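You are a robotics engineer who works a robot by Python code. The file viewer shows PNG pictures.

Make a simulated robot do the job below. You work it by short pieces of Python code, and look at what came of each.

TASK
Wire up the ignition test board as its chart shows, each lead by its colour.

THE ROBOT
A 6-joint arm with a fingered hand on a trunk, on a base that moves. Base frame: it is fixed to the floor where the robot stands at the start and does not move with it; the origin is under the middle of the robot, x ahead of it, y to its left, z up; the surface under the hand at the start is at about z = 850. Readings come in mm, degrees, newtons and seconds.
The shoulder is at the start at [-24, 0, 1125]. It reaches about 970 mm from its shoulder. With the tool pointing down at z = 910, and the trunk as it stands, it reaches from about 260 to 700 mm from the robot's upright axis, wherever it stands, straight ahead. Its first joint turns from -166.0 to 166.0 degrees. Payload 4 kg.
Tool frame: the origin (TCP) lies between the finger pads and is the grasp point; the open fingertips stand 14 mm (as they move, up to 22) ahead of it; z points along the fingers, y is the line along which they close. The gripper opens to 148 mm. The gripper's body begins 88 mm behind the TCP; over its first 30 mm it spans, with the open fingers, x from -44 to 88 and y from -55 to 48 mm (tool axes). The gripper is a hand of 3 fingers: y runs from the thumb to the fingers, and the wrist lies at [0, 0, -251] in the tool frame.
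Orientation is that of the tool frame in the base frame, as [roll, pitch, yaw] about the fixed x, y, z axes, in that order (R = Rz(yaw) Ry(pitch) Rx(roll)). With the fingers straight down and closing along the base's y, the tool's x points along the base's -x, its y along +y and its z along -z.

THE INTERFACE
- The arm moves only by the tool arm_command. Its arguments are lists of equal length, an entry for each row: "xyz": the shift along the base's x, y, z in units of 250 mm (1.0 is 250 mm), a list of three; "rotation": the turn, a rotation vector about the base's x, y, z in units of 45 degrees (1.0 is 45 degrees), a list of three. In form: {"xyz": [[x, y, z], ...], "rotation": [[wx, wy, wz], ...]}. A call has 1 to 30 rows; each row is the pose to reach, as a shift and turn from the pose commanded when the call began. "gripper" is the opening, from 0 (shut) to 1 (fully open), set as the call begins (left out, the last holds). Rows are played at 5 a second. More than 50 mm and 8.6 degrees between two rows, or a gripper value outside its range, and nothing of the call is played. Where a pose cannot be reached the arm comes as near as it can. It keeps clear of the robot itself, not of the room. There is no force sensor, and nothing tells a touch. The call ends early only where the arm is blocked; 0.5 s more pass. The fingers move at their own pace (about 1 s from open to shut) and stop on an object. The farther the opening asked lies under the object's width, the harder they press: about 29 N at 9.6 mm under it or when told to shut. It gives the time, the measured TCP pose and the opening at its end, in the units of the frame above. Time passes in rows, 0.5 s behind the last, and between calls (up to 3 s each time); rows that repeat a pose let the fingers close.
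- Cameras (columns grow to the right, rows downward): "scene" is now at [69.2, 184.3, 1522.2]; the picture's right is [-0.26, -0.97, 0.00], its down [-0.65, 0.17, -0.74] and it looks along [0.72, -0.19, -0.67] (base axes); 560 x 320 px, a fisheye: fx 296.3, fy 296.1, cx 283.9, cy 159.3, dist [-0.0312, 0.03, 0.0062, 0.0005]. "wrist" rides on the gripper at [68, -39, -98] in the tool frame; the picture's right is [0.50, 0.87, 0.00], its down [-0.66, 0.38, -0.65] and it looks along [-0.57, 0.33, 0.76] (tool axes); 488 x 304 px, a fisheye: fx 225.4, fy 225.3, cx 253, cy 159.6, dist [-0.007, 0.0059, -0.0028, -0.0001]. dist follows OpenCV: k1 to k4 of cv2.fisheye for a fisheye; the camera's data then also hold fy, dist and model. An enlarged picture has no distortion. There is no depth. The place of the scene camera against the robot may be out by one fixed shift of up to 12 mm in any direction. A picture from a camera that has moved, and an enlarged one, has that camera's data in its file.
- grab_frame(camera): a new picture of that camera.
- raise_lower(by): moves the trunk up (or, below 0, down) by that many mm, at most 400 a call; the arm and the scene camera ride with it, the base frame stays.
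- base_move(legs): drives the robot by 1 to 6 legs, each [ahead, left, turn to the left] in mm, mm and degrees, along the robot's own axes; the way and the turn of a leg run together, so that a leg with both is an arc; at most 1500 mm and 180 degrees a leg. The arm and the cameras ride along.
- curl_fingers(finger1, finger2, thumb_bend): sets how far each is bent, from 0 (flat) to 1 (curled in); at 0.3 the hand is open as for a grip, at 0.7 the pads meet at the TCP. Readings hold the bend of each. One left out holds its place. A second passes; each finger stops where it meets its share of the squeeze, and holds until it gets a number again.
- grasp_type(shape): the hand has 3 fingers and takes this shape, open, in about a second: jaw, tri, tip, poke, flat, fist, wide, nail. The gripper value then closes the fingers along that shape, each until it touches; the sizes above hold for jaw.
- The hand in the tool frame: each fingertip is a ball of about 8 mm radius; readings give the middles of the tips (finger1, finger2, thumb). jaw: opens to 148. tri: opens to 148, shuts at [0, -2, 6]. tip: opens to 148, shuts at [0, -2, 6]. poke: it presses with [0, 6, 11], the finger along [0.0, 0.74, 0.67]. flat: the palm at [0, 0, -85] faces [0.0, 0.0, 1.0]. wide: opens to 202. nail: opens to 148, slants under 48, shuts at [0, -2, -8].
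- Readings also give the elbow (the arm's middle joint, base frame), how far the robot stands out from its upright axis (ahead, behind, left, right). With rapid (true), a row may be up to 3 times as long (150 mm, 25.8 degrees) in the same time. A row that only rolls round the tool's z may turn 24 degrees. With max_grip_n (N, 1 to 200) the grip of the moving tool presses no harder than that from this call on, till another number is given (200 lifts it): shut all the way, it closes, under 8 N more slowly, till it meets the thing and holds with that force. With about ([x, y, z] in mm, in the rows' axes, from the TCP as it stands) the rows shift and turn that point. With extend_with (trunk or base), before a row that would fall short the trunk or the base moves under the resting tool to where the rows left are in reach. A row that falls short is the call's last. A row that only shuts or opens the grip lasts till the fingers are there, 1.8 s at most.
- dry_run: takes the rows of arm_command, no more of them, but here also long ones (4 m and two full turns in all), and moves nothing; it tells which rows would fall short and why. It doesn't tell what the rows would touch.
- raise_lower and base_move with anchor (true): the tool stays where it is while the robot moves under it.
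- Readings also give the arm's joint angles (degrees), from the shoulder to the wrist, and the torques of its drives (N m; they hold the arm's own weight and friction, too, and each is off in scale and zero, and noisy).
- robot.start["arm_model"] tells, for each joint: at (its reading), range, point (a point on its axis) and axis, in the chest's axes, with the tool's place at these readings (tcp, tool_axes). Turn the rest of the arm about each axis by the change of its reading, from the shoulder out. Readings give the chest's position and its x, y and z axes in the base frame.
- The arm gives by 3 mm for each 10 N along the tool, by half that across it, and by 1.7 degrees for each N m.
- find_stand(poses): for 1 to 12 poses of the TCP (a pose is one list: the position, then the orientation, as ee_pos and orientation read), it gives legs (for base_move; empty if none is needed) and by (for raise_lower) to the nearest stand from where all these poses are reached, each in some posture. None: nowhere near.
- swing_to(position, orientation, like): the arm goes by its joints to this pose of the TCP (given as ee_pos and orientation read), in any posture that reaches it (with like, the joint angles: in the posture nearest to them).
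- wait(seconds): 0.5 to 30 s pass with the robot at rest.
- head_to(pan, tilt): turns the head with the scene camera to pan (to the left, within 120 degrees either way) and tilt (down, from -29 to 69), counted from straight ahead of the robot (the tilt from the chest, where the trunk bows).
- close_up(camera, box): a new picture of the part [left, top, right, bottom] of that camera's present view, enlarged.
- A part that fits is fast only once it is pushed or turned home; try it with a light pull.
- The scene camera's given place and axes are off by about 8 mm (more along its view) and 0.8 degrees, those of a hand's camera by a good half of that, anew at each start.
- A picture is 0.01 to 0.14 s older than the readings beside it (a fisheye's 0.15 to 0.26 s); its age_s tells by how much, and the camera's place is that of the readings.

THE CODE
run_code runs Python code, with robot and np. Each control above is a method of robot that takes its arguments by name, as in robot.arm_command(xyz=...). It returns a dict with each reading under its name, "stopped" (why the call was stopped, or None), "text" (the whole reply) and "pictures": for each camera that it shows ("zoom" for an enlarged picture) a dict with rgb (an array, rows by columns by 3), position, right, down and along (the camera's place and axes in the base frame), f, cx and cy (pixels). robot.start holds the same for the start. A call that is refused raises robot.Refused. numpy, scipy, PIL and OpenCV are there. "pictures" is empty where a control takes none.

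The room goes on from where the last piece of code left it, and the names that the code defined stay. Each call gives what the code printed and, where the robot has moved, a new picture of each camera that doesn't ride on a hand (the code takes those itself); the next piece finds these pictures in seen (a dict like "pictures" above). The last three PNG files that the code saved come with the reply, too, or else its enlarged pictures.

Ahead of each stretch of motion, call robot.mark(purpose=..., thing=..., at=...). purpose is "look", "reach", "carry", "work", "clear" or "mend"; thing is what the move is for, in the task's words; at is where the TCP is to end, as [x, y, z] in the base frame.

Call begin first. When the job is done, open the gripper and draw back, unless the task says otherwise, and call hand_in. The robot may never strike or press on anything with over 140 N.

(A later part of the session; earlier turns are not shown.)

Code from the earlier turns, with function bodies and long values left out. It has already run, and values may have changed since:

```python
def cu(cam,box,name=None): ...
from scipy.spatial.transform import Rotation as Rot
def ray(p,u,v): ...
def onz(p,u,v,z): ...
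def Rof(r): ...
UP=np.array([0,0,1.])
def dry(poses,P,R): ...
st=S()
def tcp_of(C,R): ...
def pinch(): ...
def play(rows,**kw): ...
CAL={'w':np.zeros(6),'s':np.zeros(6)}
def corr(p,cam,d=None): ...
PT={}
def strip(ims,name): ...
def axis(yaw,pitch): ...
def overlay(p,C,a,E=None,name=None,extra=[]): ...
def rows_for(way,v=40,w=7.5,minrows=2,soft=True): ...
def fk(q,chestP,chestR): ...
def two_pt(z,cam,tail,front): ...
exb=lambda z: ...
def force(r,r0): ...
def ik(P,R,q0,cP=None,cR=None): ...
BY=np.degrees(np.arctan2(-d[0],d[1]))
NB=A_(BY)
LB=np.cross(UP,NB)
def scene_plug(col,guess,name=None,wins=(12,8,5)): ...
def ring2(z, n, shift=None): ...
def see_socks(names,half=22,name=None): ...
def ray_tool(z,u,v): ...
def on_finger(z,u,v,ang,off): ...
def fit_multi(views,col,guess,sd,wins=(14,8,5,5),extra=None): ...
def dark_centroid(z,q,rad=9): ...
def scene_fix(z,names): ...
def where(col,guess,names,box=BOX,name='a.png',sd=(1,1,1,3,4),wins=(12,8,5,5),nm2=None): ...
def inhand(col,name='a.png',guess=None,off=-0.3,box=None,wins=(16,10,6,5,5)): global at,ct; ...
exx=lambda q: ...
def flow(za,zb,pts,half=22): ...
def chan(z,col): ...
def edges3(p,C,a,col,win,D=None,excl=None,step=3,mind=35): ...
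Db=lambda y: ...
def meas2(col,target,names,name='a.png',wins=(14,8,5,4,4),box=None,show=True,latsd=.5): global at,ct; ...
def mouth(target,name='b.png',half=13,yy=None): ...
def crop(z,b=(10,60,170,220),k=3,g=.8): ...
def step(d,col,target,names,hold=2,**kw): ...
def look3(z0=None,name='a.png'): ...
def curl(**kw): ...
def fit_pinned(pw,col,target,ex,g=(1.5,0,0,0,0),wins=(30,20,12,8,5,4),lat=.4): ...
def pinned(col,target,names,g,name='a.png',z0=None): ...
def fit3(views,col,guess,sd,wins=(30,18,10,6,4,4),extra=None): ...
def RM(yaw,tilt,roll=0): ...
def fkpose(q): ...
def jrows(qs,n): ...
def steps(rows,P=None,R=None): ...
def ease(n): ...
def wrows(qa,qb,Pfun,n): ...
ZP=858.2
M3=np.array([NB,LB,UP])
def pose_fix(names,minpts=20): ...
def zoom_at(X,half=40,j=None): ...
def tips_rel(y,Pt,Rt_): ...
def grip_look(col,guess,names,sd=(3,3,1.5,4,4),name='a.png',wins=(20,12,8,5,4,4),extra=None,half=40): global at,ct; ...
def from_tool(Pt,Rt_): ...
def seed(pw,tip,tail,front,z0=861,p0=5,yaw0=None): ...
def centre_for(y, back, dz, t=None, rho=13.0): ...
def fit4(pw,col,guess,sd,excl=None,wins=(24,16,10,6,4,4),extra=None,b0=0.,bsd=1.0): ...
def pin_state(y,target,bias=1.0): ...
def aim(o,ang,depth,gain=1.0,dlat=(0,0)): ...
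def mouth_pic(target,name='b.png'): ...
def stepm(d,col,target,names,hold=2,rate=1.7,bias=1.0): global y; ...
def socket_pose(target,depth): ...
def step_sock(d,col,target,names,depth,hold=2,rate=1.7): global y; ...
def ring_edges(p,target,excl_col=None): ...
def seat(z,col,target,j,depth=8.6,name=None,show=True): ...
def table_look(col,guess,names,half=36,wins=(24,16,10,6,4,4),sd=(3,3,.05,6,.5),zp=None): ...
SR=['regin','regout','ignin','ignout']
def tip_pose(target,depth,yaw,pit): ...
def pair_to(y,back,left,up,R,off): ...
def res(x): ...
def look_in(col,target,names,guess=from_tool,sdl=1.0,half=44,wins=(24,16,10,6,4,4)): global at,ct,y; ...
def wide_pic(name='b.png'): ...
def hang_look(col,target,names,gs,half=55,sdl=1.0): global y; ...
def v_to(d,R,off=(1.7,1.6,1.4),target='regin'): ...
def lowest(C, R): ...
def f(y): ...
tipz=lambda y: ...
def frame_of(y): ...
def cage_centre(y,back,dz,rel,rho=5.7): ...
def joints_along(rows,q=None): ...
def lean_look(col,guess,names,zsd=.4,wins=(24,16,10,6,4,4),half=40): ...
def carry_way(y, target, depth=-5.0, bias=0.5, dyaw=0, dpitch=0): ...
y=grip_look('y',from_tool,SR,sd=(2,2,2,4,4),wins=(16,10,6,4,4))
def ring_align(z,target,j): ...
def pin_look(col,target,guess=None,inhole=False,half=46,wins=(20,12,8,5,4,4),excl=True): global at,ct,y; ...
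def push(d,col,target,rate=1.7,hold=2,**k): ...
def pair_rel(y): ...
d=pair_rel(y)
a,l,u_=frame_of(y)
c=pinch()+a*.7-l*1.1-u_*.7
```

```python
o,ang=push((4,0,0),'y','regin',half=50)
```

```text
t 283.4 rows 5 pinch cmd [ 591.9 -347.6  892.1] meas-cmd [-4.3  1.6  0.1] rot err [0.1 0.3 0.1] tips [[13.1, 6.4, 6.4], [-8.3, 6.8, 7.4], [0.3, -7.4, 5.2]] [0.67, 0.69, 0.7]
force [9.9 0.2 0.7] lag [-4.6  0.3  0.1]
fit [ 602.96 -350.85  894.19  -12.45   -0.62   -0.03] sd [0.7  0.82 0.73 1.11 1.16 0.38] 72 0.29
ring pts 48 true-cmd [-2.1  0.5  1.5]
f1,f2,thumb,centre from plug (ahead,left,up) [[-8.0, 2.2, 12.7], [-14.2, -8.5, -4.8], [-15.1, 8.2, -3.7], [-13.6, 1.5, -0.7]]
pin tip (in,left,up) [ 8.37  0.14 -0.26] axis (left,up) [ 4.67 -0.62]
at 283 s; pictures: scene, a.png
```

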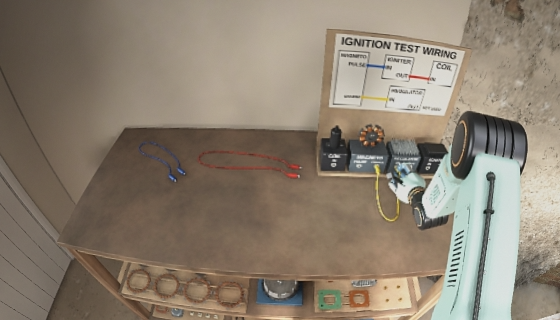

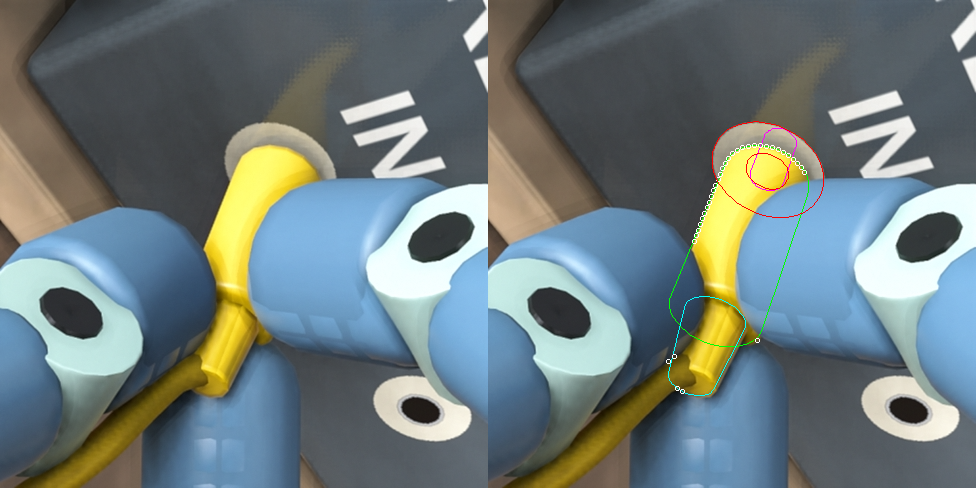

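```python
o,ang=push((2.5,.5,0),'y','regin',half=50)
```

```text
t 284.7 rows 4 pinch cmd [ 594.4 -347.8  892.1] meas-cmd [-4.5  1.  -0.1] rot err [-0.1  0.3 -0. ] tips [[11.9, 6.8, 7.6], [-9.1, 4.1, 6.2], [0.2, -10.1, 5.8]] [0.67, 0.69, 0.69]
force [11.7 -0.  -0.9] lag [-4.6 -0.4 -0.1]
fit [ 604.25 -350.24  893.38  -15.24    2.21    0.03] sd [0.45 0.55 0.48 0.92 0.96 0.32] 86 0.19
ring pts 43 true-cmd [-3.2  1.   1.8]
f1,f2,thumb,centre from plug (ahead,left,up) [[-6.3, 0.9, 13.0], [-15.4, -7.3, -4.3], [-15.2, 9.7, -3.4], [-13.2, 0.8, 1.1]]
pin tip (in,left,up) [9.47 0.05 0.  ] axis (left,up) [1.88 2.21]
at 285 s; pictures: scene, a.png
```

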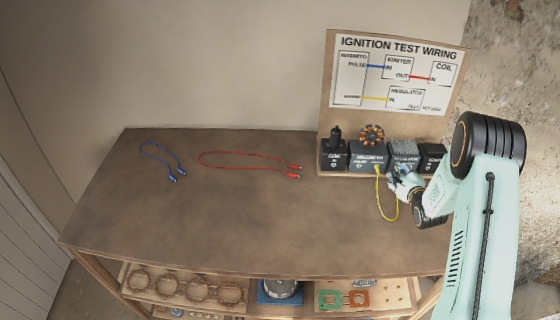

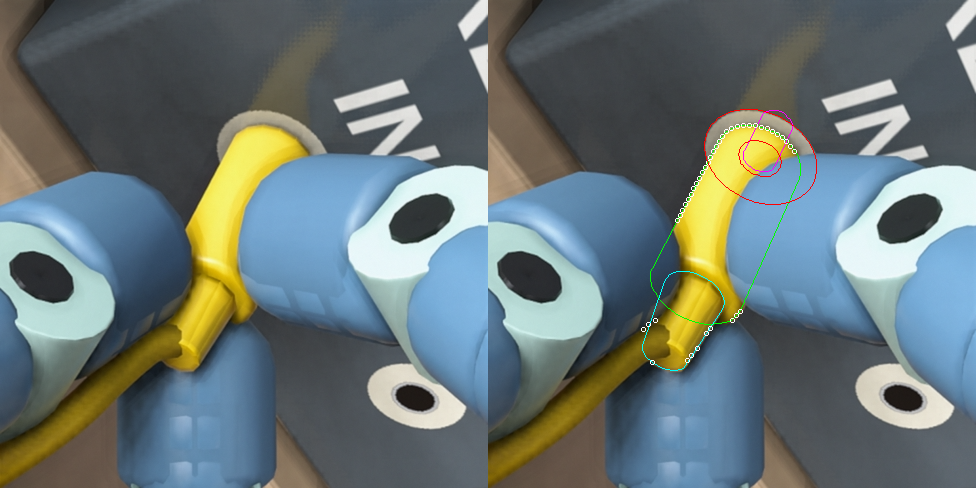

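```python
o,ang=push((1.5,0,0),'y','regin',half=50)
```

```text
t 285.6 rows 3 pinch cmd [ 595.9 -348.3  892.1] meas-cmd [-5.6  0.9 -0.6] rot err [ 0.1  0.3 -0.1] tips [[13.6, 6.2, 5.0], [-8.5, 3.5, 5.4], [0.2, -10.1, 5.8]] [0.67, 0.69, 0.69]
force [14.5  0.   1.7] lag [-5.6 -0.8 -0.6]
fit [ 604.48 -350.4   893.43  -15.02    1.86    0.01] sd [0.48 0.6  0.53 0.99 1.04 0.33] 82 0.19
ring pts 41 true-cmd [-3.5  0.6  1.1]
f1,f2,thumb,centre from plug (ahead,left,up) [[-7.4, 2.0, 14.3], [-15.2, -6.6, -4.7], [-14.3, 9.5, -4.2], [-12.4, 0.6, 0.2]]
pin tip (in,left,up) [ 9.74  0.04 -0.08] axis (left,up) [2.1  1.86]
at 286 s; pictures: scene, a.png
```

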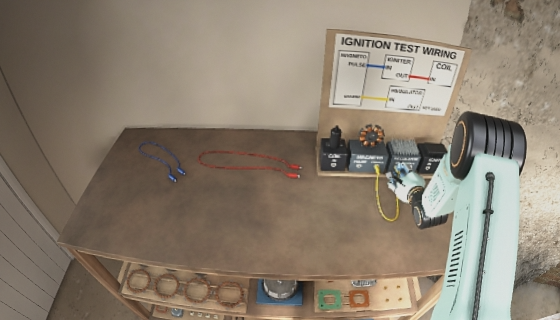

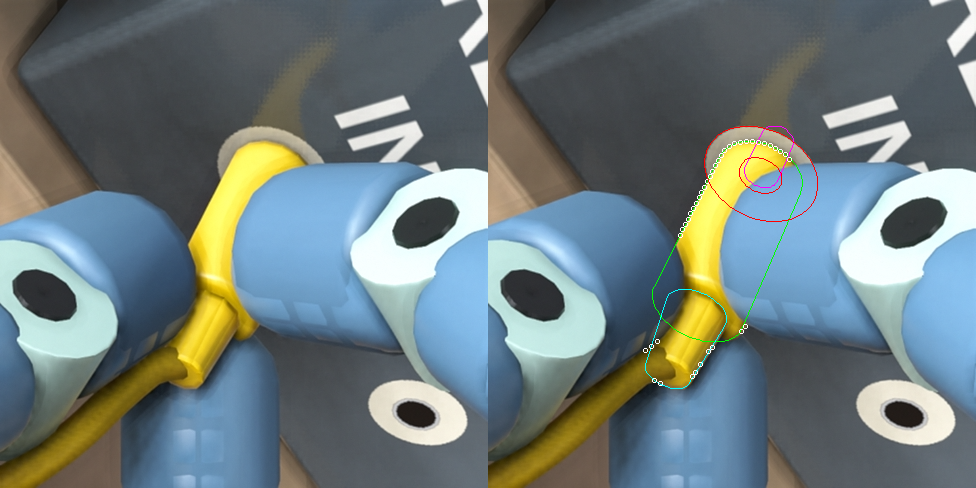

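```python
p0=pinch(); R1=RM(BY,58); c1=p0-NB*30+UP*26
robot.mark(purpose='clear',thing='yellow lead plug in REGULATOR IN',at=list(map(float,tcp_of(c1,R1))))
r=play([(st.P-NB*3,st.R),(st.P-NB*6.5,st.R)])
curl(finger1=.6,finger2=.6,thumb_bend=.6)
r=play(rows_for([(p0-NB*14+UP*12,st.R),(c1,R1)],12,5)+[(tcp_of(c1,R1),R1)])
j=pose_fix(SR); z=zoom_at(PT['regin']-15*NB,30); x,im=seat(z,'y','regin',j,name='a.png'); wide_pic()
```

```text
t 286.3 rows 2 pinch cmd [ 589.7 -346.4  892.1] meas-cmd [-0.3 -1.4 -0.3] rot err [-0.1  0.1 -0.1] tips [[13.6, 6.2, 5.0], [-8.3, 4.6, 6.6], [-0.6, -9.2, 6.0]] [0.67, 0.69, 0.69]
287.4 [[23.2, 12.8, 6.0], [-22.5, 13.8, 6.1], [0.1, -26.3, 5.1]] [0.6, 0.6, 0.6] force [-1.   0.3  0.7]
t 289.0 rows 8 pinch cmd [ 567.2 -339.5  918.1] meas-cmd [-0.  -0.4  1. ] rot err [-0.1 -0.3  0.2] tips [[23.2, 12.8, 6.0], [-22.6, 13.0, 5.4], [-0.1, -26.1, 5.8]] [0.6, 0.6, 0.6]
seen [('regout', 47), ('ignin', 60), ('ignout', 60)]
pose error [ 2.64 -1.59 -0.11  0.12  0.05  0.11] rms 0.18
regin depth,left,up,yaw,pitch,bias [ 8.86 -0.03  0.03  0.99 -0.89  0.54] ring pts 62
at 289 s; pictures: scene, a.png, b.png
```

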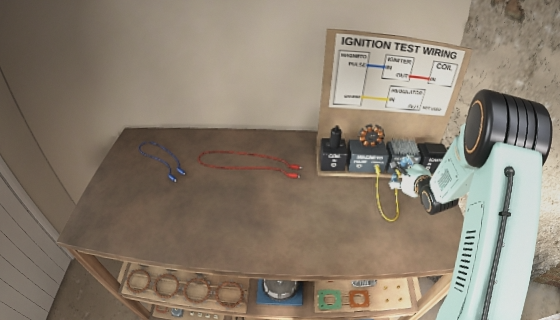

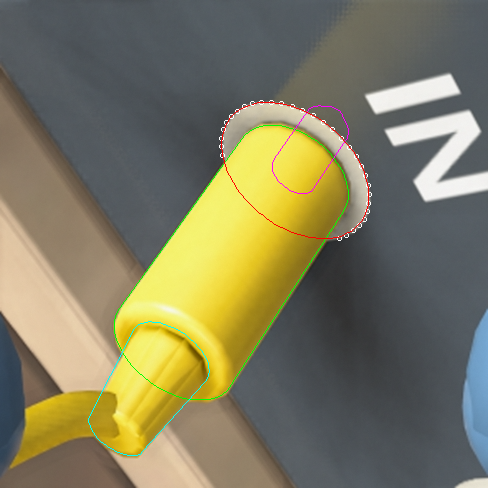

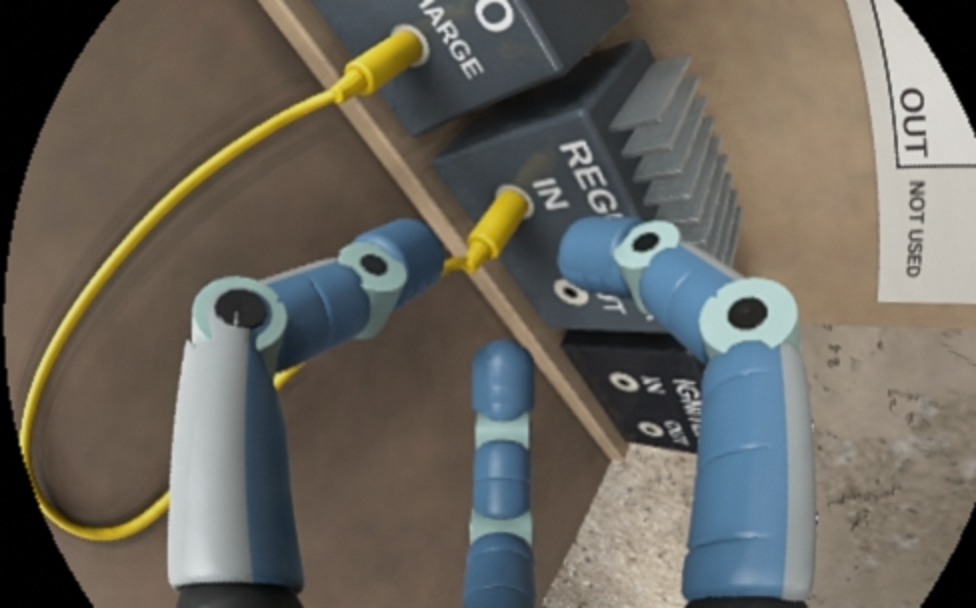

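```python
sc=robot.grab_frame(camera='scene')['pictures']['scene']; S=corr(sc,'s')
U=np.array([.956,-.292,0]); V=np.array([.292,.956,0])
for nm,(u,v) in {'back-left':(124,128),'back-mid':(220,128),'back-right':(315,131),'front-left':(57,243),'front-mid':(250,275)}.items():
    X=onz(S,u,v,852); print(nm,X,'u,v',X@U,X@V)
za=cu('scene',[190,130,330,210],'a.png'); zb=cu('scene',[110,115,210,195],'b.png')
print(st.r['text'][:1500])
```

```text
back-left [1164.2  621.   852. ] u,v 931.6252350762314 933.5743708764987
back-mid [1034.   187.3  852. ] u,v 933.8348909977179 480.9752914891995
back-right [ 921.3 -171.   852. ] u,v 930.7091796334167 105.51132952586914
front-left [580.4 784.1 852. ] u,v 325.92908643585315 919.0722778158994
front-mid [392.2 178.1 852. ] u,v 322.90858219343204 284.7544463254531
time: 289.0
ee_pos: [562.3, -338.4, 922.3]
orientation: [141.0, -47.5, 30.8]
finger_gap: 30.9
shape: fingers
bend: [0.6, 0.6, 0.6]
fingertips: [[23.2, 12.8, 6.0], [-22.6, 13.0, 5.4], [-0.1, -26.1, 5.8]]
joint angles: [35.4, 40.5, 0.0, 109.6, -29.6, -38.3, 78.1]
joint torques: [1.77, -20.59, 0.17, -4.8, 0.24, -0.82, 0.0]
elbow: [229.4, -161.7, 1353.2]
joints allow a turn about the tool's z of: [90.0, -250.0]
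trunk travel left (down, up): [-275.0, 42.0]
robot x, y, heading: [-1.8, -1.2, -0.1]
stands out: [592.0, 278.0, 353.0, 385.0]
chest position: [-53.0, 1.1, 1129.1]
chest axes: [[0.9912, 0.0, -0.1322], [0.0, 1.0, 0.0], [0.1322, 0.0, 0.9912]]
head pan, tilt: [-14.8, 42.1]
at 289 s; pictures: a.png, b.png
```

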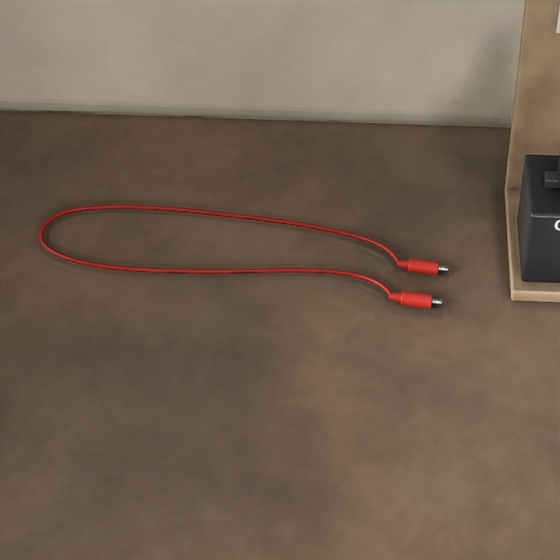

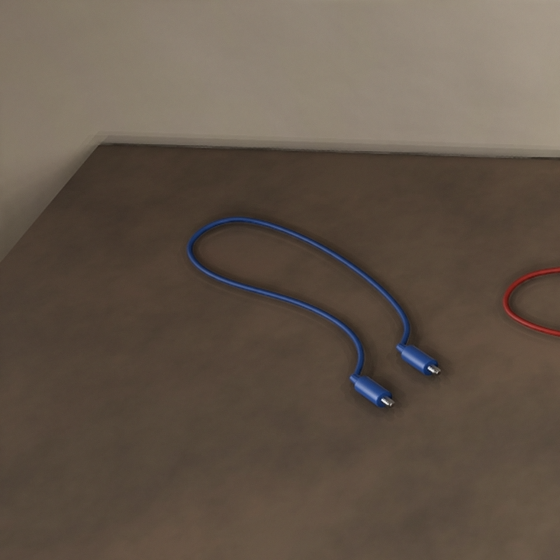

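```python
gA=two_pt(za,'s',(397,263),(439,269)); gB=two_pt(za,'s',(390,296),(432,302))
rA=scene_plug('r',gA); rB=scene_plug('r',gB)
gA=two_pt(zb,'s',(399,346),(432,368)); gB=two_pt(zb,'s',(352,377),(385,400)); 
bA=scene_plug('b',gA); bB=scene_plug('b',gB)
def pose6(C,R): return list(map(float,np.r_[tcp_of(C,R),Rot.from_matrix(R).as_euler('xyz',degrees=True)]))
def pickpose(y,t=56): return pose6(centre_for(y,6,0,t,15),RM(y[3],t))
def sockpose(n,t,back=26): return pose6(PT[n]-NB*back+UP*4,RM(BY,t))
for nm,ps_ in {'rB':[pickpose(rB)],'rB+ignout':[pickpose(rB),sockpose('ignout',54),sockpose('ignout',70)],'rA+coil':[pickpose(rA),sockpose('coil',54),sockpose('coil',70)],'all red':[pickpose(rB),pickpose(rA),sockpose('ignout',54),sockpose('ignout',70),sockpose('coil',54),sockpose('coil',70)],'bB':[pickpose(bB)],'bA':[pickpose(bA)]}.items():
    print(nm,robot.find_stand(poses=ps_)['text'].replace('\n',' | ')[:300])
```

```text
scene fit [ 737.7  -37.5  858.2 -114.6    0. ] 0.22
scene fit [ 700.7  -20.9  858.2 -114.7   -0. ] 0.19
scene fit [ 807.9  340.7  858.2 -141.5   -0.2] 0.27
scene fit [ 783.1  372.   858.2 -141.4   -0.3] 0.32
rB legs: [[150.0, 300.0, 0.0]] | by: 0.0
rB+ignout legs: None | by: None
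rA+coil legs: [[150.0, 300.0, 0.0], [0.0, 0.0, 90.0]] | by: -100.0
all red legs: None | by: None
bB legs: [[900.0, 975.0, 0.0]] | by: 0.0
bA legs: [[900.0, 975.0, 0.0]] | by: 0.0
at 289 s; pictures: scene, 1442_zoom.png, 1444_zoom.png, 1446_zoom.png
```

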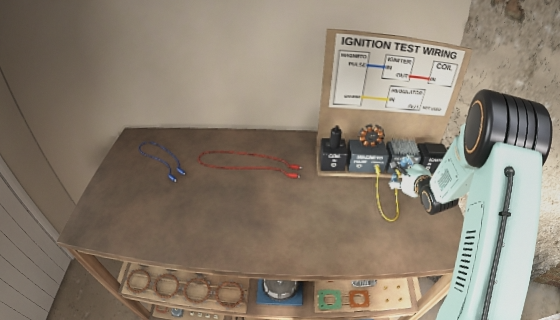

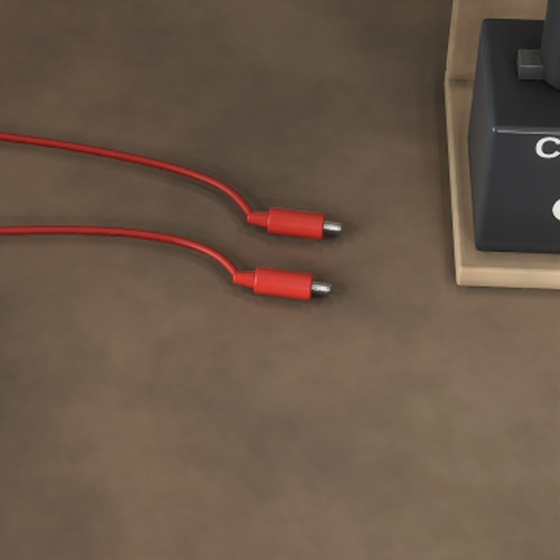

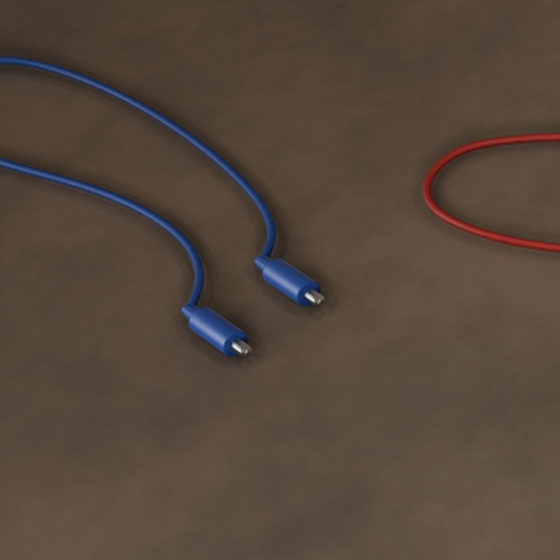

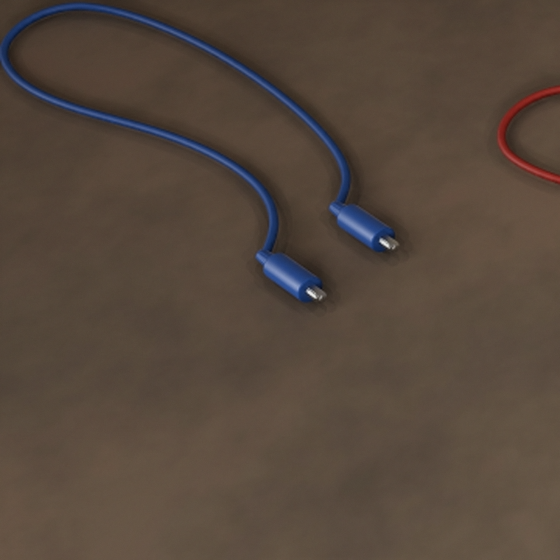

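```python
def fs(ps_): return robot.find_stand(poses=ps_)['text'].replace('\n',' | ')[:200]
for t in (50,45,40,30):
    print('bB',t,fs([pickpose(bB,t)]))
for dy in (8,16,24):
    yy=bB.copy(); yy[3]+=dy; print('bB yaw+',dy,fs([pickpose(yy,52)]))
print('rA',fs([pickpose(rA)])); print('rB+coil',fs([pickpose(rB),sockpose('coil',54),sockpose('coil',70)]))
# knuckles from the wrist picture (thumb plane x=9)
camp=np.array([68,-39,-98.]); w0=robot.grab_frame(camera='wrist')['pictures']['wrist']; Pt,Rt_=np.array(st.r['ee_pos']),Rof(st.r)
for nm,(u,v) in {'big .6':(238,308),'small .6':(373,264),'base':(235,590),'big .685':(306,322),'small .685':(432,287)}.items():
    o_,d_=ray(corr(w0,'w'),u/2,v/2); o_=Rt_.T@(o_-Pt); d_=Rt_.T@d_; s=(9-o_[0])/d_[0]; print(nm,o_+s*d_)
```

```text
bB 50 legs: [[900.0, 975.0, 0.0]] | by: 0.0
bB 45 legs: [[900.0, 975.0, 0.0]] | by: 0.0
bB 40 legs: [[900.0, 975.0, 0.0]] | by: 0.0
bB 30 legs: [[900.0, 975.0, 0.0]] | by: 0.0
bB yaw+ 8 legs: [[750.0, 1050.0, 0.0]] | by: 0.0
bB yaw+ 16 legs: [[675.0, 1050.0, 0.0]] | by: 0.0
bB yaw+ 24 legs: [[675.0, 1050.0, 0.0]] | by: 0.0
rA legs: [[150.0, 300.0, 0.0], [0.0, 0.0, 90.0]] | by: -100.0
rB+coil legs: [[150.0, 300.0, 0.0]] | by: 0.0
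big .6 [  9.  -58.  -44.9]
small .6 [  9.  -39.  -18.7]
base [  9.  -42.1 -87.4]
big .685 [  9.  -46.1 -41.6]
small .685 [  9.  -25.2 -17.7]
at 289 s; pictures: scene
```

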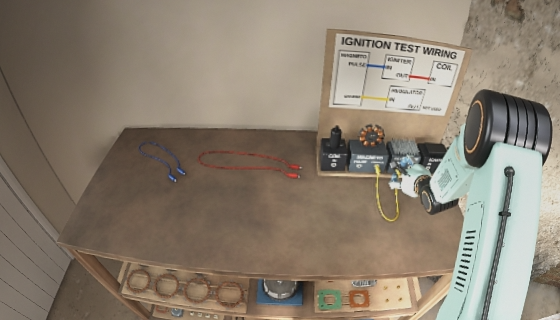

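```python
CP0=np.array(st.r['chest position'])-[-1.8,-1.2,0]; CR0=np.array(st.r['chest axes']).T
P_,ax,T=fk(np.array(st.r['joint angles']),np.array(st.r['chest position']),CR0); print(np.round(P_)); print(np.linalg.norm(P_[3]-P_[1]),np.linalg.norm(P_[5]-P_[3]))
def stand_ik(stand,C,R,seeds=None,dz=0):
    Rz=Rot.from_euler('z',stand[2],degrees=True).as_matrix(); cP=Rz@CP0+[stand[0],stand[1],dz]; cR=Rz@CR0
    W=tcp_of(C,R)-251*R[:,2]; az=np.degrees(np.arctan2(*(W-cP)[[1,0]]))-stand[2]; out=[]
    for s in seeds or [(-60,-50,80),(60,-50,0),(100,-80,-40)]:
        q,e=ik(tcp_of(C,R),R,[-az,50,0,80,*s],cP,cR); q[[4,6]]=(q[[4,6]]+180)%360-180
        if e<2 and q[5]<0: return q.round().astype(int).tolist()
    return 'miss %.0f'%e
pk=lambda y,t=56:(centre_for(y,6,0,t,15),RM(y[3],t)); sk=lambda n,t,b=26:(PT[n]-NB*b+UP*4,RM(BY,t))
for s in (330,260,200,110):
    for th in (0,90):
        stand=(*(50*U+s*V)[:2],th); print(s,th,np.round(stand),'rB',stand_ik(stand,*pk(rB)),'rA',stand_ik(stand,*pk(rA)),'ignout',stand_ik(stand,*sk('ignout',56)),'coil',stand_ik(stand,*sk('coil',56)))
for s in (640,700):
    for th in (0,90):
        stand=(*(50*U+s*V)[:2],th); print(s,th,np.round(stand),[ (t,stand_ik(stand,*pk(bB,t))) for t in (54,40,30)])
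```

```text
[[ -45.    1.  959.]
 [ -23.    1. 1125.]
 [  47.  -41. 1202.]
 [ 231. -156. 1354.]
 [ 292. -207. 1268.]
 [ 360. -275. 1053.]
 [ 417. -293. 1017.]
 [ 564. -337.  922.]]
376.2947134727358 347.6757435750328
330 0 [144. 301.   0.] rB [11, 70, 0, 47, 127, -81, 5] rA miss 3 ignout miss 42 coil [49, 46, 0, 103, -50, -39, 89]
330 90 [144. 301.  90.] rB [98, 74, 0, 58, 133, -76, 9] rA [99, 83, 0, 38, 134, -83, 0] ignout miss 22 coil [138, 54, 0, 109, -46, -41, 84]
260 0 [124. 234.   0.] rB [5, 72, 0, 41, 129, -87, 6] rA miss 9 ignout [70, 88, 0, 12, -116, -53, 159] coil [41, 42, 0, 110, -37, -39, 81]
260 90 [124. 234.  90.] rB [92, 75, 0, 52, 136, -82, 9] rA [93, 87, 0, 28, 136, -91, -1] ignout [161, 84, 0, 43, -108, -47, 140] coil [130, 51, 0, 116, -34, -43, 78]
200 0 [106. 177.   0.] rB [0, 77, 0, 30, 131, -94, 4] rA miss 18 ignout [67, 69, 0, 53, -98, -45, 134] coil [34, 40, 0, 114, -26, -40, 75]
200 90 [106. 177.  90.] rB [87, 78, 0, 44, 139, -88, 9] rA miss 6 ignout [158, 74, 0, 64, -95, -43, 125] coil [122, 49, 0, 120, -24, -44, 75]
110 0 [80. 91.  0.] rB miss 14 rA miss 36 ignout [62, 58, 0, 76, -80, -41, 115] coil [23, 38, 0, 118, -10, -40, 67]
110 90 [80. 91. 90.] rB miss 4 rA miss 26 ignout [153, 64, 0, 85, -77, -40, 107] coil [110, 46, 0, 123, -9, -44, 71]
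640 0 [235. 597.   0.] [(54, 'miss 16'), (40, [10, 72, 0, 32, 152, -96, 15]), (30, [12, 63, 0, 49, 158, -82, 16])]
640 90 [235. 597.  90.] [(54, [95, 94, 0, 12, 149, -113, 11]), (40, [98, 108, 0, -23, 155, -122, 3]), (30, [100, 112, 0, -35, 162, -123, 2])]
700 0 [252. 655.   0.] [(54, 'miss 11'), (40, [15, 71, 0, 36, 151, -92, 12]), (30, [17, 62, 0, 50, 157, -79, 12])]
700 90 [252. 655.  90.] [(54, [99, 102, 0, -3, 144, -117, 3]), (40, [103, 110, 0, -26, 152, -121, -3]), (30, [105, 113, 0, -37, 160, -122, -3])]
at 289 s; pictures: none, as the robot has not moved
```

```python
S1=50*U+218*V; print(S1)
def dry_from(stand,poses):
    return dry([(tcp_of(np.array(c)-stand,R),R) for c,R in poses],st.P,st.R)['text'].split('\n')[0][:400]
via=(np.array([470.,-215,1000]),RM(-62,62))
Cb,Rb=pk(rB,55)
print(dry_from(S1,[(via[0]+S1,via[1]),(Cb+[-40,-5,90],RM(-100,58)),(Cb+UP*25,Rb),(Cb-UP*5,Rb)]))
print(dry_from(S1,[sk('ignout',54,40),sk('ignout',54,18),sk('ignout',70,36),sk('ignout',70,20)]))
rows=rows_for([(pinch()-NB*30+UP*40+LB*10,RM(-25,60)),via],40,7.5); print(len(rows),np.array(joints_along(rows))[:,[0,1,3,4,5,6]].T)
```

```text
[111.5 193.8   0. ]
every row is in reach
every row is in reach
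10 [[ 35.  32.  28.  22.  17.  10.   6.   3.   2.   2.]
 [ 38.  33.  29.  26.  24.  23.  23.  23.  23.  23.]
 [113. 119. 124. 127. 129. 129. 129. 128. 128. 128.]
 [-25. -13.   3.  20.  37.  54.  65.  71.  72.  73.]
 [-38. -39. -39. -41. -43. -47. -50. -52. -53. -53.]
 [ 76.  70.  63.  55.  48.  42.  39.  37.  37.  37.]]
at 289 s; pictures: scene
```

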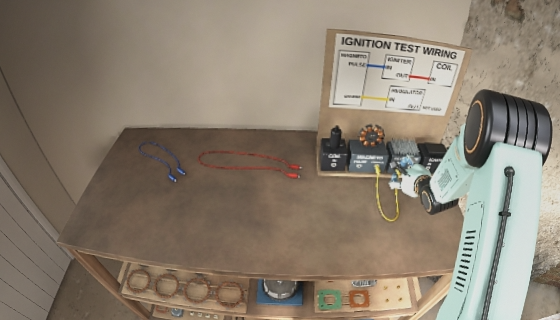

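```python
robot.mark(purpose='reach',thing='red lead plug (near one)',at=list(map(float,tcp_of(Cb,Rb))))
r=play(rows,gripper=24/148)
b0=np.array(r['robot x, y, heading']); print(b0)
r=robot.base_move(legs=[[float(S1[0]),float(S1[1]),0.]]); st.r=r; print(r['stopped'],r['time'],r['robot x, y, heading'],r['ee_pos'],r['orientation'],r['chest position'],r['joint angles'])
b1=np.array(r['robot x, y, heading']); Rz=Rot.from_euler('z',b1[2]-b0[2],degrees=True).as_matrix()
Pp=Rz@(st.P-[b0[0],b0[1],0])+[b1[0],b1[1],0]; print('predicted',Pp,np.degrees(Rot.from_matrix(Rof(r)@(Rz@st.R).T).as_rotvec()))
```

```text
t 291.2 rows 10 pinch cmd [ 470. -215. 1000.] meas-cmd [0.3 0.2 0.6] rot err [ 0.1 -0.1  0.2] tips [[17.1, 9.7, 4.6], [-17.0, 10.0, 5.9], [0.5, -20.0, 5.9]] [0.64, 0.64, 0.64]
[-1.8 -1.2 -0.1]
None 293.8 [111.4, 196.0, -0.1] [580.4, -18.1, 1002.6] [137.0, -50.0, -11.0] [58.1, 193.5, 1129.5] [2.3, 23.2, 0.0, 127.5, 72.2, -52.6, 36.8]
predicted [ 580.7  -13.1 1002.8] [ 0.1 -0.2  0.3]
at 294 s; pictures: scene
```

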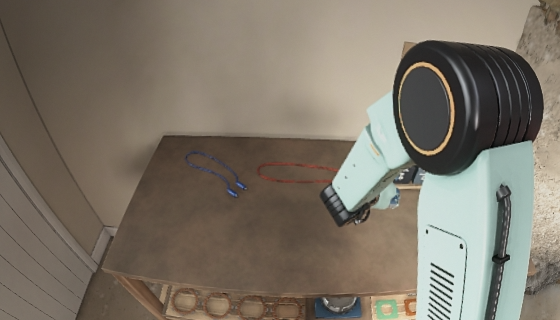

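```python
st.P=(st.P+[111.1,192.4,0])*.5+np.array(r['ee_pos'])*.5
b2=scene_plug('b',bB,wins=(20,12,8,5)); print('blue B shift',b2-bB)
wide_pic()
j=pose_fix(['coil','pulse','charge','regin','regout','ignin','ignout'],15)
z=zoom_at((rA[:3]+rB[:3])/2,40); pw=corr(z,'w',CAL['w']+j)
ims=[]
for g in (rA,rB):
    yy,E=fit4(pw,'r',g,(5,5,.05,6,.5),None,wins=(30,20,12,8,5,4)); print(yy-g)
    ims.append(overlay(pw,yy[:3],axis(*yy[3:]),None))
strip(ims,'a.png')
```

```text
scene fit [ 782.4  372.1  858.2 -141.2   -0.5] 0.28
blue B shift [-0.7  0.1  0.   0.2 -0.2]
seen [('coil', 60), ('pulse', 60), ('charge', 16), ('regin', 27), ('regout', 60), ('ignin', 54), ('ignout', 54)]
pose error [ 1.51 -0.81  3.08  0.18  0.01  0.51] rms 5.47
fit [ 737.04  -39.03  858.2  -114.72    0.02   -0.23] sd [0.1  0.13 0.05 0.61 0.5  0.22] 132 0.1
[-0.6 -1.5 -0.  -0.1  0. ]
fit [ 700.42  -22.12  858.2  -114.72    0.     -0.07] sd [0.1  0.14 0.05 0.55 0.5  0.23] 129 0.18
[-0.3 -1.2  0.  -0.   0. ]
at 294 s; pictures: b.png, a.png
```

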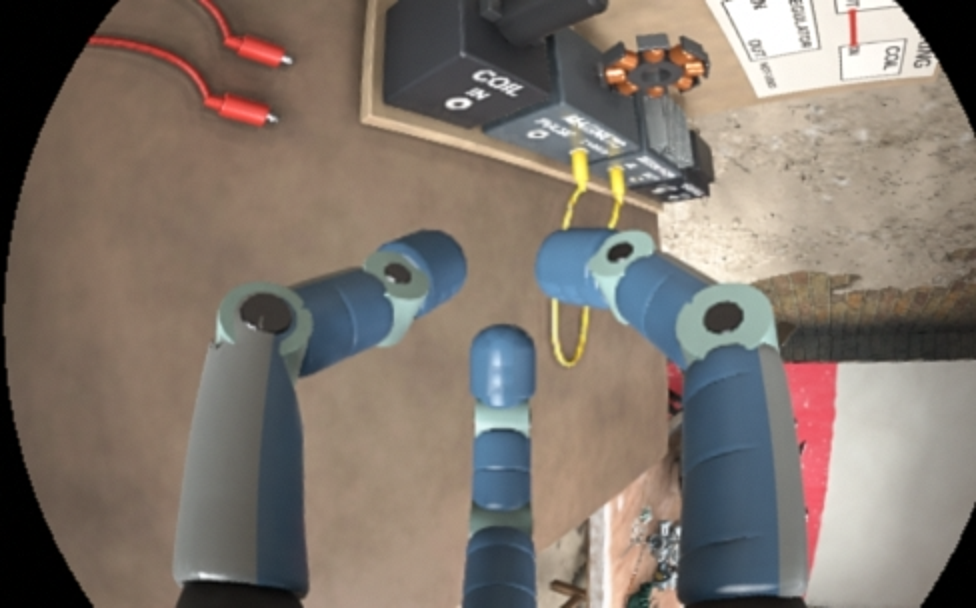

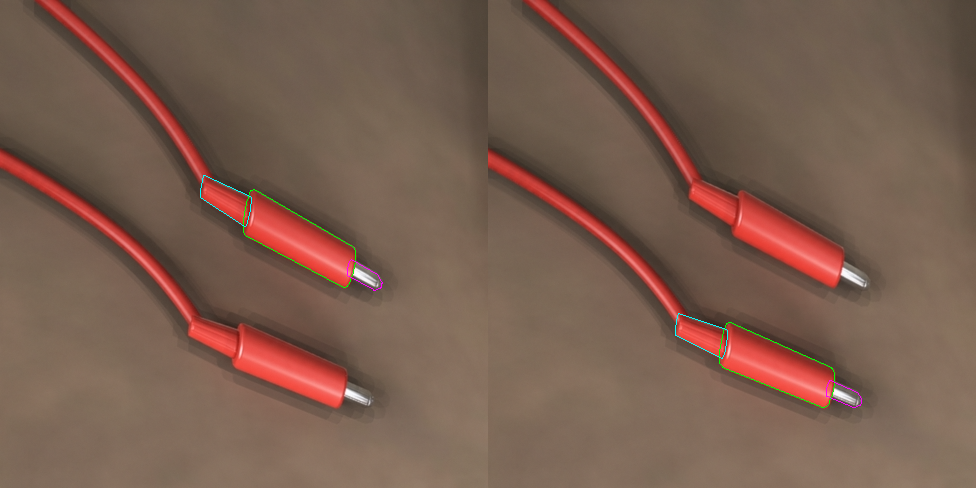

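```python
rA=np.r_[737.4,-38.3,ZP,-114.7,0]; rB=np.r_[700.5,-21.5,ZP,-114.7,0]
TP=56; Cb=centre_for(rB,6,0,TP,12); Rb=RM(rB[3],TP); Cb[2]=866; hov=Cb+UP*16
way=[(Cb+[-38,2,85],RM(-100,58)),(hov+UP*16+[-3,2,0],Rb),(hov,Rb)]
rows=rows_for(way,32,7); print(len(rows),np.array(joints_along(rows))[:,[0,1,3,4,5,6,7]].T)
r=play(rows+[rows[-1]]); print(r['joint angles'],r['chest position'])
yB,d=table_look('r',rB,['coil','pulse']); wide_pic()
```

```text
12 [[  2.   0.  -1.  -1.  -1.  -1.   0.   1.   1.   2.   2.   2.]
 [ 24.  27.  31.  36.  41.  47.  53.  62.  71.  73.  74.  74.]
 [125. 118. 110. 102.  92.  82.  69.  53.  38.  36.  35.  35.]
 [ 77.  87.  96. 104. 111. 118. 123. 128. 131. 130. 130. 130.]
 [-53. -55. -59. -63. -67. -73. -79. -86. -92. -93. -93. -93.]
 [ 34.  29.  24.  20.  17.  14.  11.   8.   5.   4.   4.   4.]
 [  0.   0.   0.   0.   0.   0.   0.   0.   0.   0.   0.   0.]]
t 296.5 rows 13 pinch cmd [701.6 -19.1 882. ] meas-cmd [ 0.9 -0.3 -0.4] rot err [-0.  -0.3  0.1] tips [[15.8, 10.1, 5.3], [-17.0, 10.0, 5.9], [0.5, -20.0, 5.9]] [0.64, 0.64, 0.64]
[1.5, 73.8, 0.0, 34.7, 130.4, -92.5, 4.4] [58.1, 193.4, 1129.5]
seen []
true-cmd [ 1.1  1.3 -0.2] meas-cmd [ 1.  -0.  -0.4]
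fit [ 703.54  -20.08  858.19 -115.45   -1.     -0.54] sd [0.06 0.04 0.05 0.4  0.74 0.34] 196 0.16
f1,f2,thumb,centre from plug (ahead,left,up) [[7.7, -2.0, 39.7], [-7.1, -18.5, 15.5], [-7.5, 16.3, 15.7], [-2.0, -1.2, 23.6]]
at 297 s; pictures: scene, a.png, b.png
```

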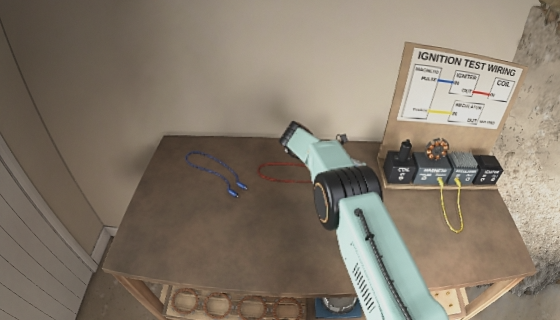

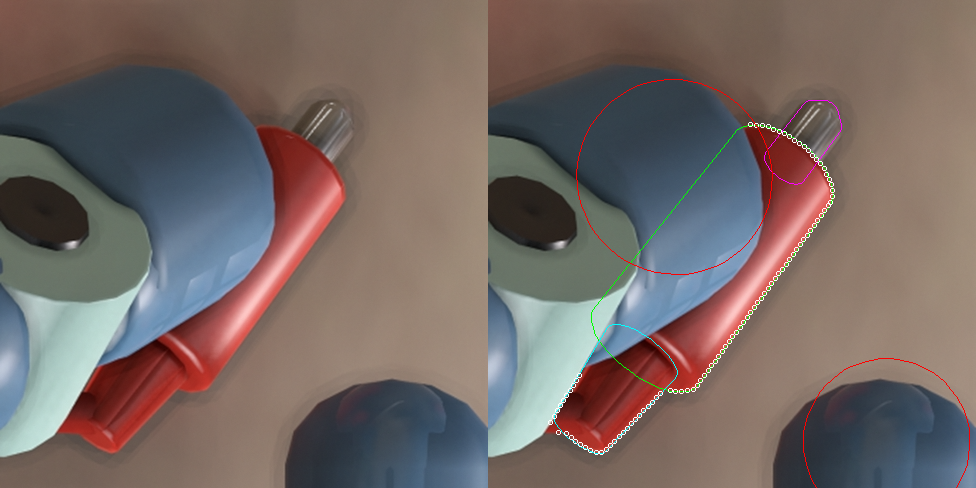

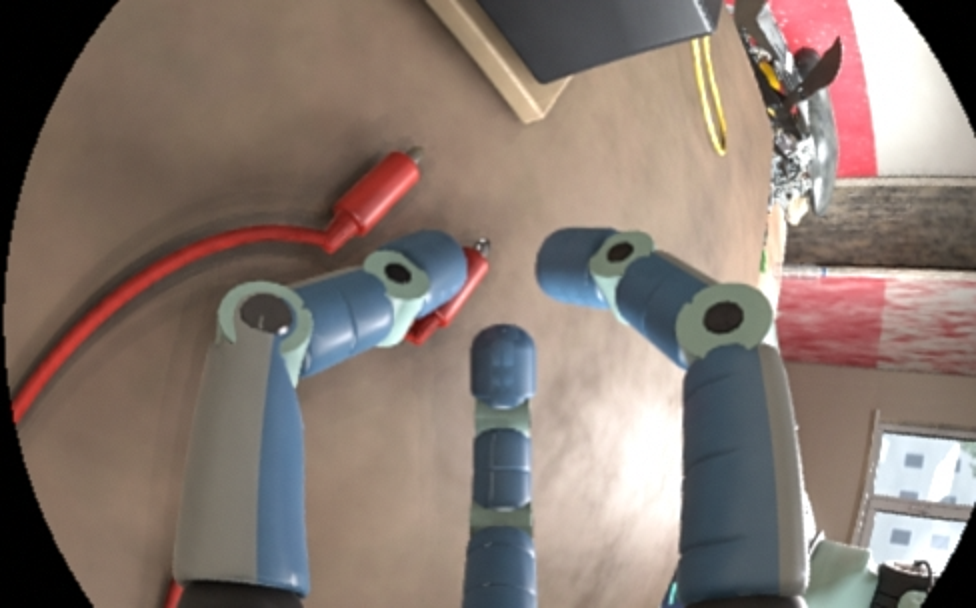

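```python
a,l,u_=frame_of(np.r_[yB[:4],0]); Rb=RM(-115.1,TP); c=pinch()+l*.7-a*.2; c[2]=870.0
r=play(rows_for([(c,Rb)],5,4)+[(tcp_of(c,Rb),Rb)]); rF=st.r
y1,d=table_look('r',yB,[])
yf,E=fit4(st.pw,'r',y1,(3,3,3,4,.5),exb(st.z),wins=(6,4,4),bsd=.2); tips_rel(yf,st.Pt,st.Rt)
```

```text
t 298.1 rows 7 pinch cmd [702.3 -19.2 870. ] meas-cmd [ 1.4  1.4 -0.5] rot err [-0.  -0.3 -0.1] tips [[15.8, 10.1, 5.3], [-17.0, 10.0, 5.9], [0.5, -20.0, 5.9]] [0.64, 0.64, 0.64]
true-cmd [ 2.4 -0.2  0.9] meas-cmd [ 0.9  1.8 -0.5]
fit [ 703.95  -22.2   858.2  -114.98    0.24    0.12] sd [0.05 0.03 0.05 0.29 0.44 0.21] 242 0.1
f1,f2,thumb,centre from plug (ahead,left,up) [[7.9, -1.2, 28.5], [-7.7, -17.4, 4.6], [-7.6, 17.3, 4.9], [-2.1, -0.3, 12.6]]
fit [ 704.02  -22.18  858.29 -114.96    0.28    0.02] sd [0.24 0.08 0.29 0.31 0.45 0.18] 242 0.09
f1,f2,thumb,centre from plug (ahead,left,up) [[7.9, -1.2, 28.4], [-7.6, -17.4, 4.5], [-7.5, 17.3, 4.8], [-2.1, -0.3, 12.6]]
at 298 s; pictures: scene, a.png
```

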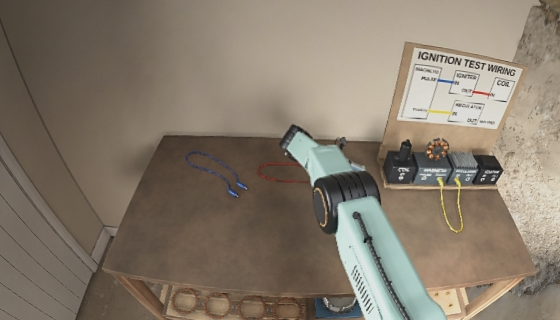

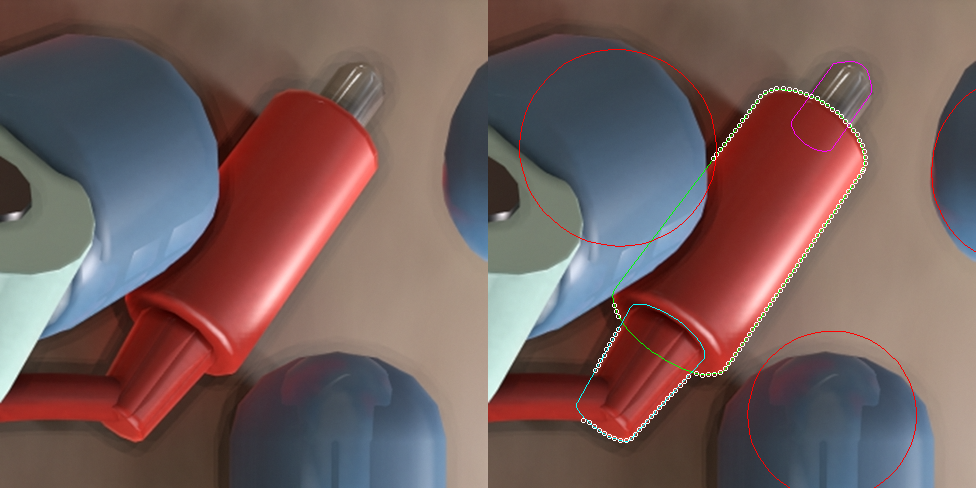

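```python
curl(finger1=.668,finger2=.662,thumb_bend=.662)
c=pinch()+l*.3-a*.4; c[2]=862.8
r=play(rows_for([(c,Rb)],3,4,minrows=4)); print(force(r,rF))
y=grip_look('r',y1,[],sd=(3,3,.3,6,1),wins=(24,16,12,8,5,4,4),name='b.png')
curl(finger2=.682,thumb_bend=.682)
y=grip_look('r',y,[],sd=(3,3,.6,6,2),wins=(24,16,12,8,5,4,4))
```

```text
298.9 [[13.5, 7.9, 6.2], [-14.4, 7.5, 6.7], [-0.4, -16.3, 6.3]] [0.66, 0.66, 0.66] force [ 0.1  0.4 -1.1]
t 300.6 rows 6 pinch cmd [702.8 -19.  862.8] meas-cmd [0.9 1.  1.6] rot err [-0.2 -0.3 -0. ] tips [[13.5, 7.9, 6.2], [-12.0, 7.0, 5.6], [0.4, -15.0, 5.4]] [0.66, 0.66, 0.67]
[-0.4  0.4 -6. ]
true-cmd [0.5 1.6 2. ]
fit [ 702.28  -19.57  857.51 -119.7    -0.05] [179] [np.float64(0.13)]
f1,f2,thumb,centre from plug (ahead,left,up) [[6.5, 0.9, 20.2], [-5.5, -12.0, 1.8], [-7.9, 13.1, 1.8], [-2.4, 0.3, 7.3]]
ct [-4.4 -1.9 12. ] rel tilt 55.7
302.0 [[13.5, 7.9, 6.2], [-12.5, 4.2, 4.7], [-0.1, -15.7, 3.6]] [0.66, 0.68, 0.64] force [ 1.9  0.9 -5.8]
true-cmd [-0.3  0.8  3.2]
fit [ 702.89  -20.39  859.7  -111.17    2.03] [194] [np.float64(0.52)]
f1,f2,thumb,centre from plug (ahead,left,up) [[7.5, -1.7, 18.9], [-8.6, -10.4, 0.1], [-7.4, 13.0, 1.3], [-1.8, -1.0, 6.4]]
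ct [-3.1 -3.  11.1] rel tilt 53.9
at 302 s; pictures: scene, b.png, a.png
```

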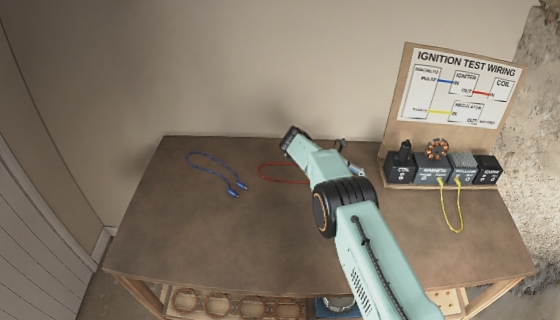

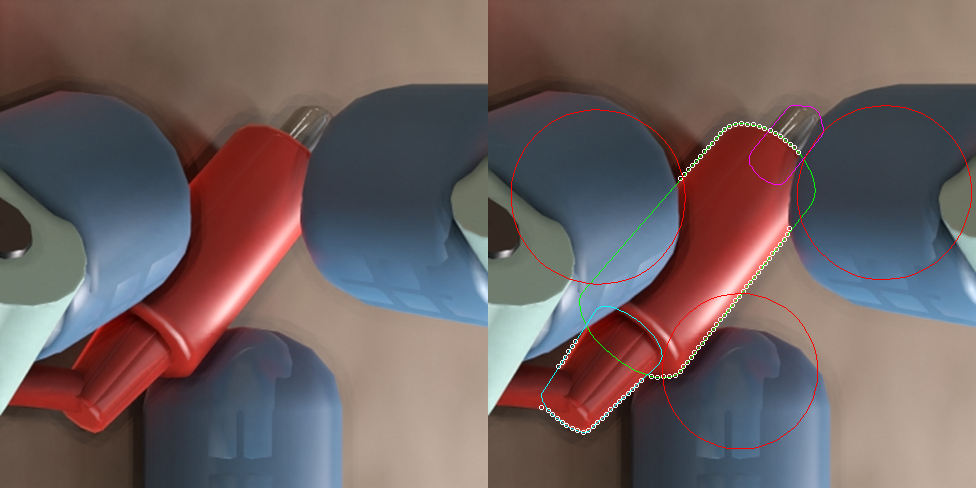

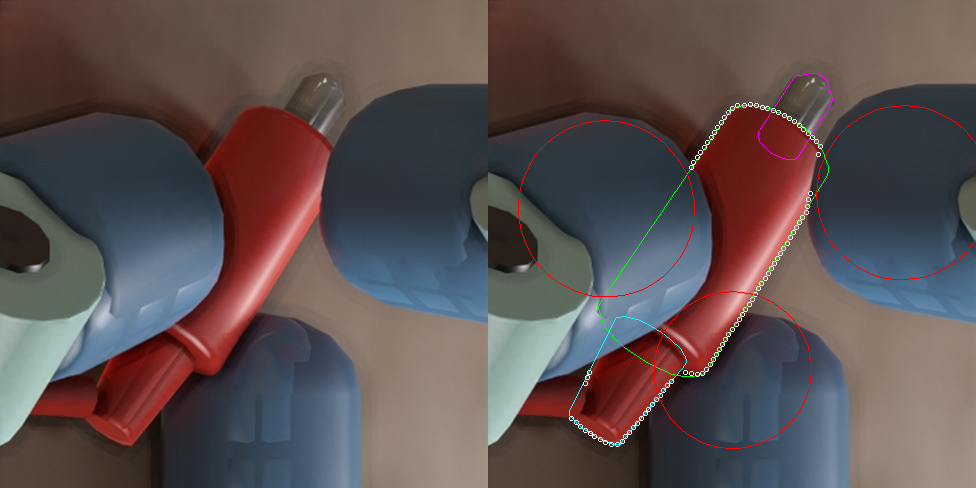

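```python
robot.mark(purpose='carry',thing='red lead plug to IGNITER OUT',at=list(map(float,PT['ignout']-34*NB+UP*10)))
p0=pinch()
r=play(rows_for([(p0+UP*4,Rb),(p0+UP*19-U*2,Rb)],4,4)); 
y=grip_look('r',from_tool,[],sd=(3,3,3,6,4),wins=(30,20,12,8,5,4,4))
w=carry_way(y,'ignout',-8); print(M3@(w[0]-PT['ignout']),np.degrees(np.arccos(-w[1][2,2])))
tl=np.degrees(np.arccos(-w[1][2,2]))
way=[(np.array([650.,-12,904]),RM(-110,56)),(np.array([560.,-45,910]),RM(-92,56)),(np.array([500.,-190,912]),RM(-62,56)),(np.array([468.,-380,910]),RM(-32,55)),(w[0]-NB*35+UP*3+LB*8,w[1]),w]
rows=rows_for(way,28,6); print(len(rows)); print(np.array(joints_along(rows))[:,[0,1,3,4,5,6,7]].T)
```

```text
t 303.8 rows 8 pinch cmd [700.9 -18.4 881.8] meas-cmd [ 1.6  0.2 -0.5] rot err [-0.  -0.2 -0. ] tips [[13.5, 7.9, 6.2], [-10.7, 5.3, 6.6], [0.0, -8.6, 5.8]] [0.66, 0.68, 0.7]
true-cmd [ 0.4  0.8 -0.6]
fit [ 697.67  -12.06  877.3  -124.54    3.5 ] [14] [np.float64(0.72)]
f1,f2,thumb,centre from plug (ahead,left,up) [[12.3, 7.8, 16.0], [0.9, -3.9, -2.0], [-1.3, 13.3, 0.6], [2.7, 6.4, 3.8]]
ct [-7.5  2.5  5.3] rel tilt 51.2
[-28.9   5.4   2.3] 52.54755837597182
27
[[   1.    1.    0.    0.    1.    3.    5.    8.   13.   19.   26.   32.
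    38.   44.   50.   55.   60.   63.   66.   69.   70.   71.   71.   70.
    69.   69.   69.]
 [  69.   61.   55.   49.   44.   40.   38.   36.   34.   33.   33.   33.
    34.   35.   36.   38.   40.   43.   46.   50.   56.   63.   71.   76.
    80.   81.   81.]
 [  44.   59.   72.   86.   97.  106.  113.  119.  124.  127.  129.  130.
   129.  127.  124.  120.  115.  109.  102.   92.   79.   65.   46.   36.
    28.   25.   25.]
 [ 130.  129.  126.  121.  115.  107.   98.   87.   74.   60.   46.   31.
    19.    6.   -7.  -19.  -32.  -45.  -58.  -73.  -87.  -99. -109. -112.
  -115. -115. -116.]
 [ -89.  -84.  -78.  -71.  -65.  -60.  -55.  -52.  -49.  -47.  -46.  -45.
   -44.  -43.  -41.  -40.  -39.  -39.  -39.  -41.  -44.  -49.  -56.  -57.
   -58.  -58.  -58.]
 [   7.   12.   16.   21.   25.   30.   34.   39.   44.   49.   54.   58.
    61.   65.   69.   74.   80.   87.   95.  106.  117.  127.  137.  144.
   149.  150.  151.]
 [   0.    0.    0.    0.    0.    0.    0.    0.    0.    0.    0.    0.
     0.    0.    0.    0.    0.    0.    0.    0.    0.    0.    0.    0.
     0.    0.    0.]]
at 304 s; pictures: scene, a.png
```

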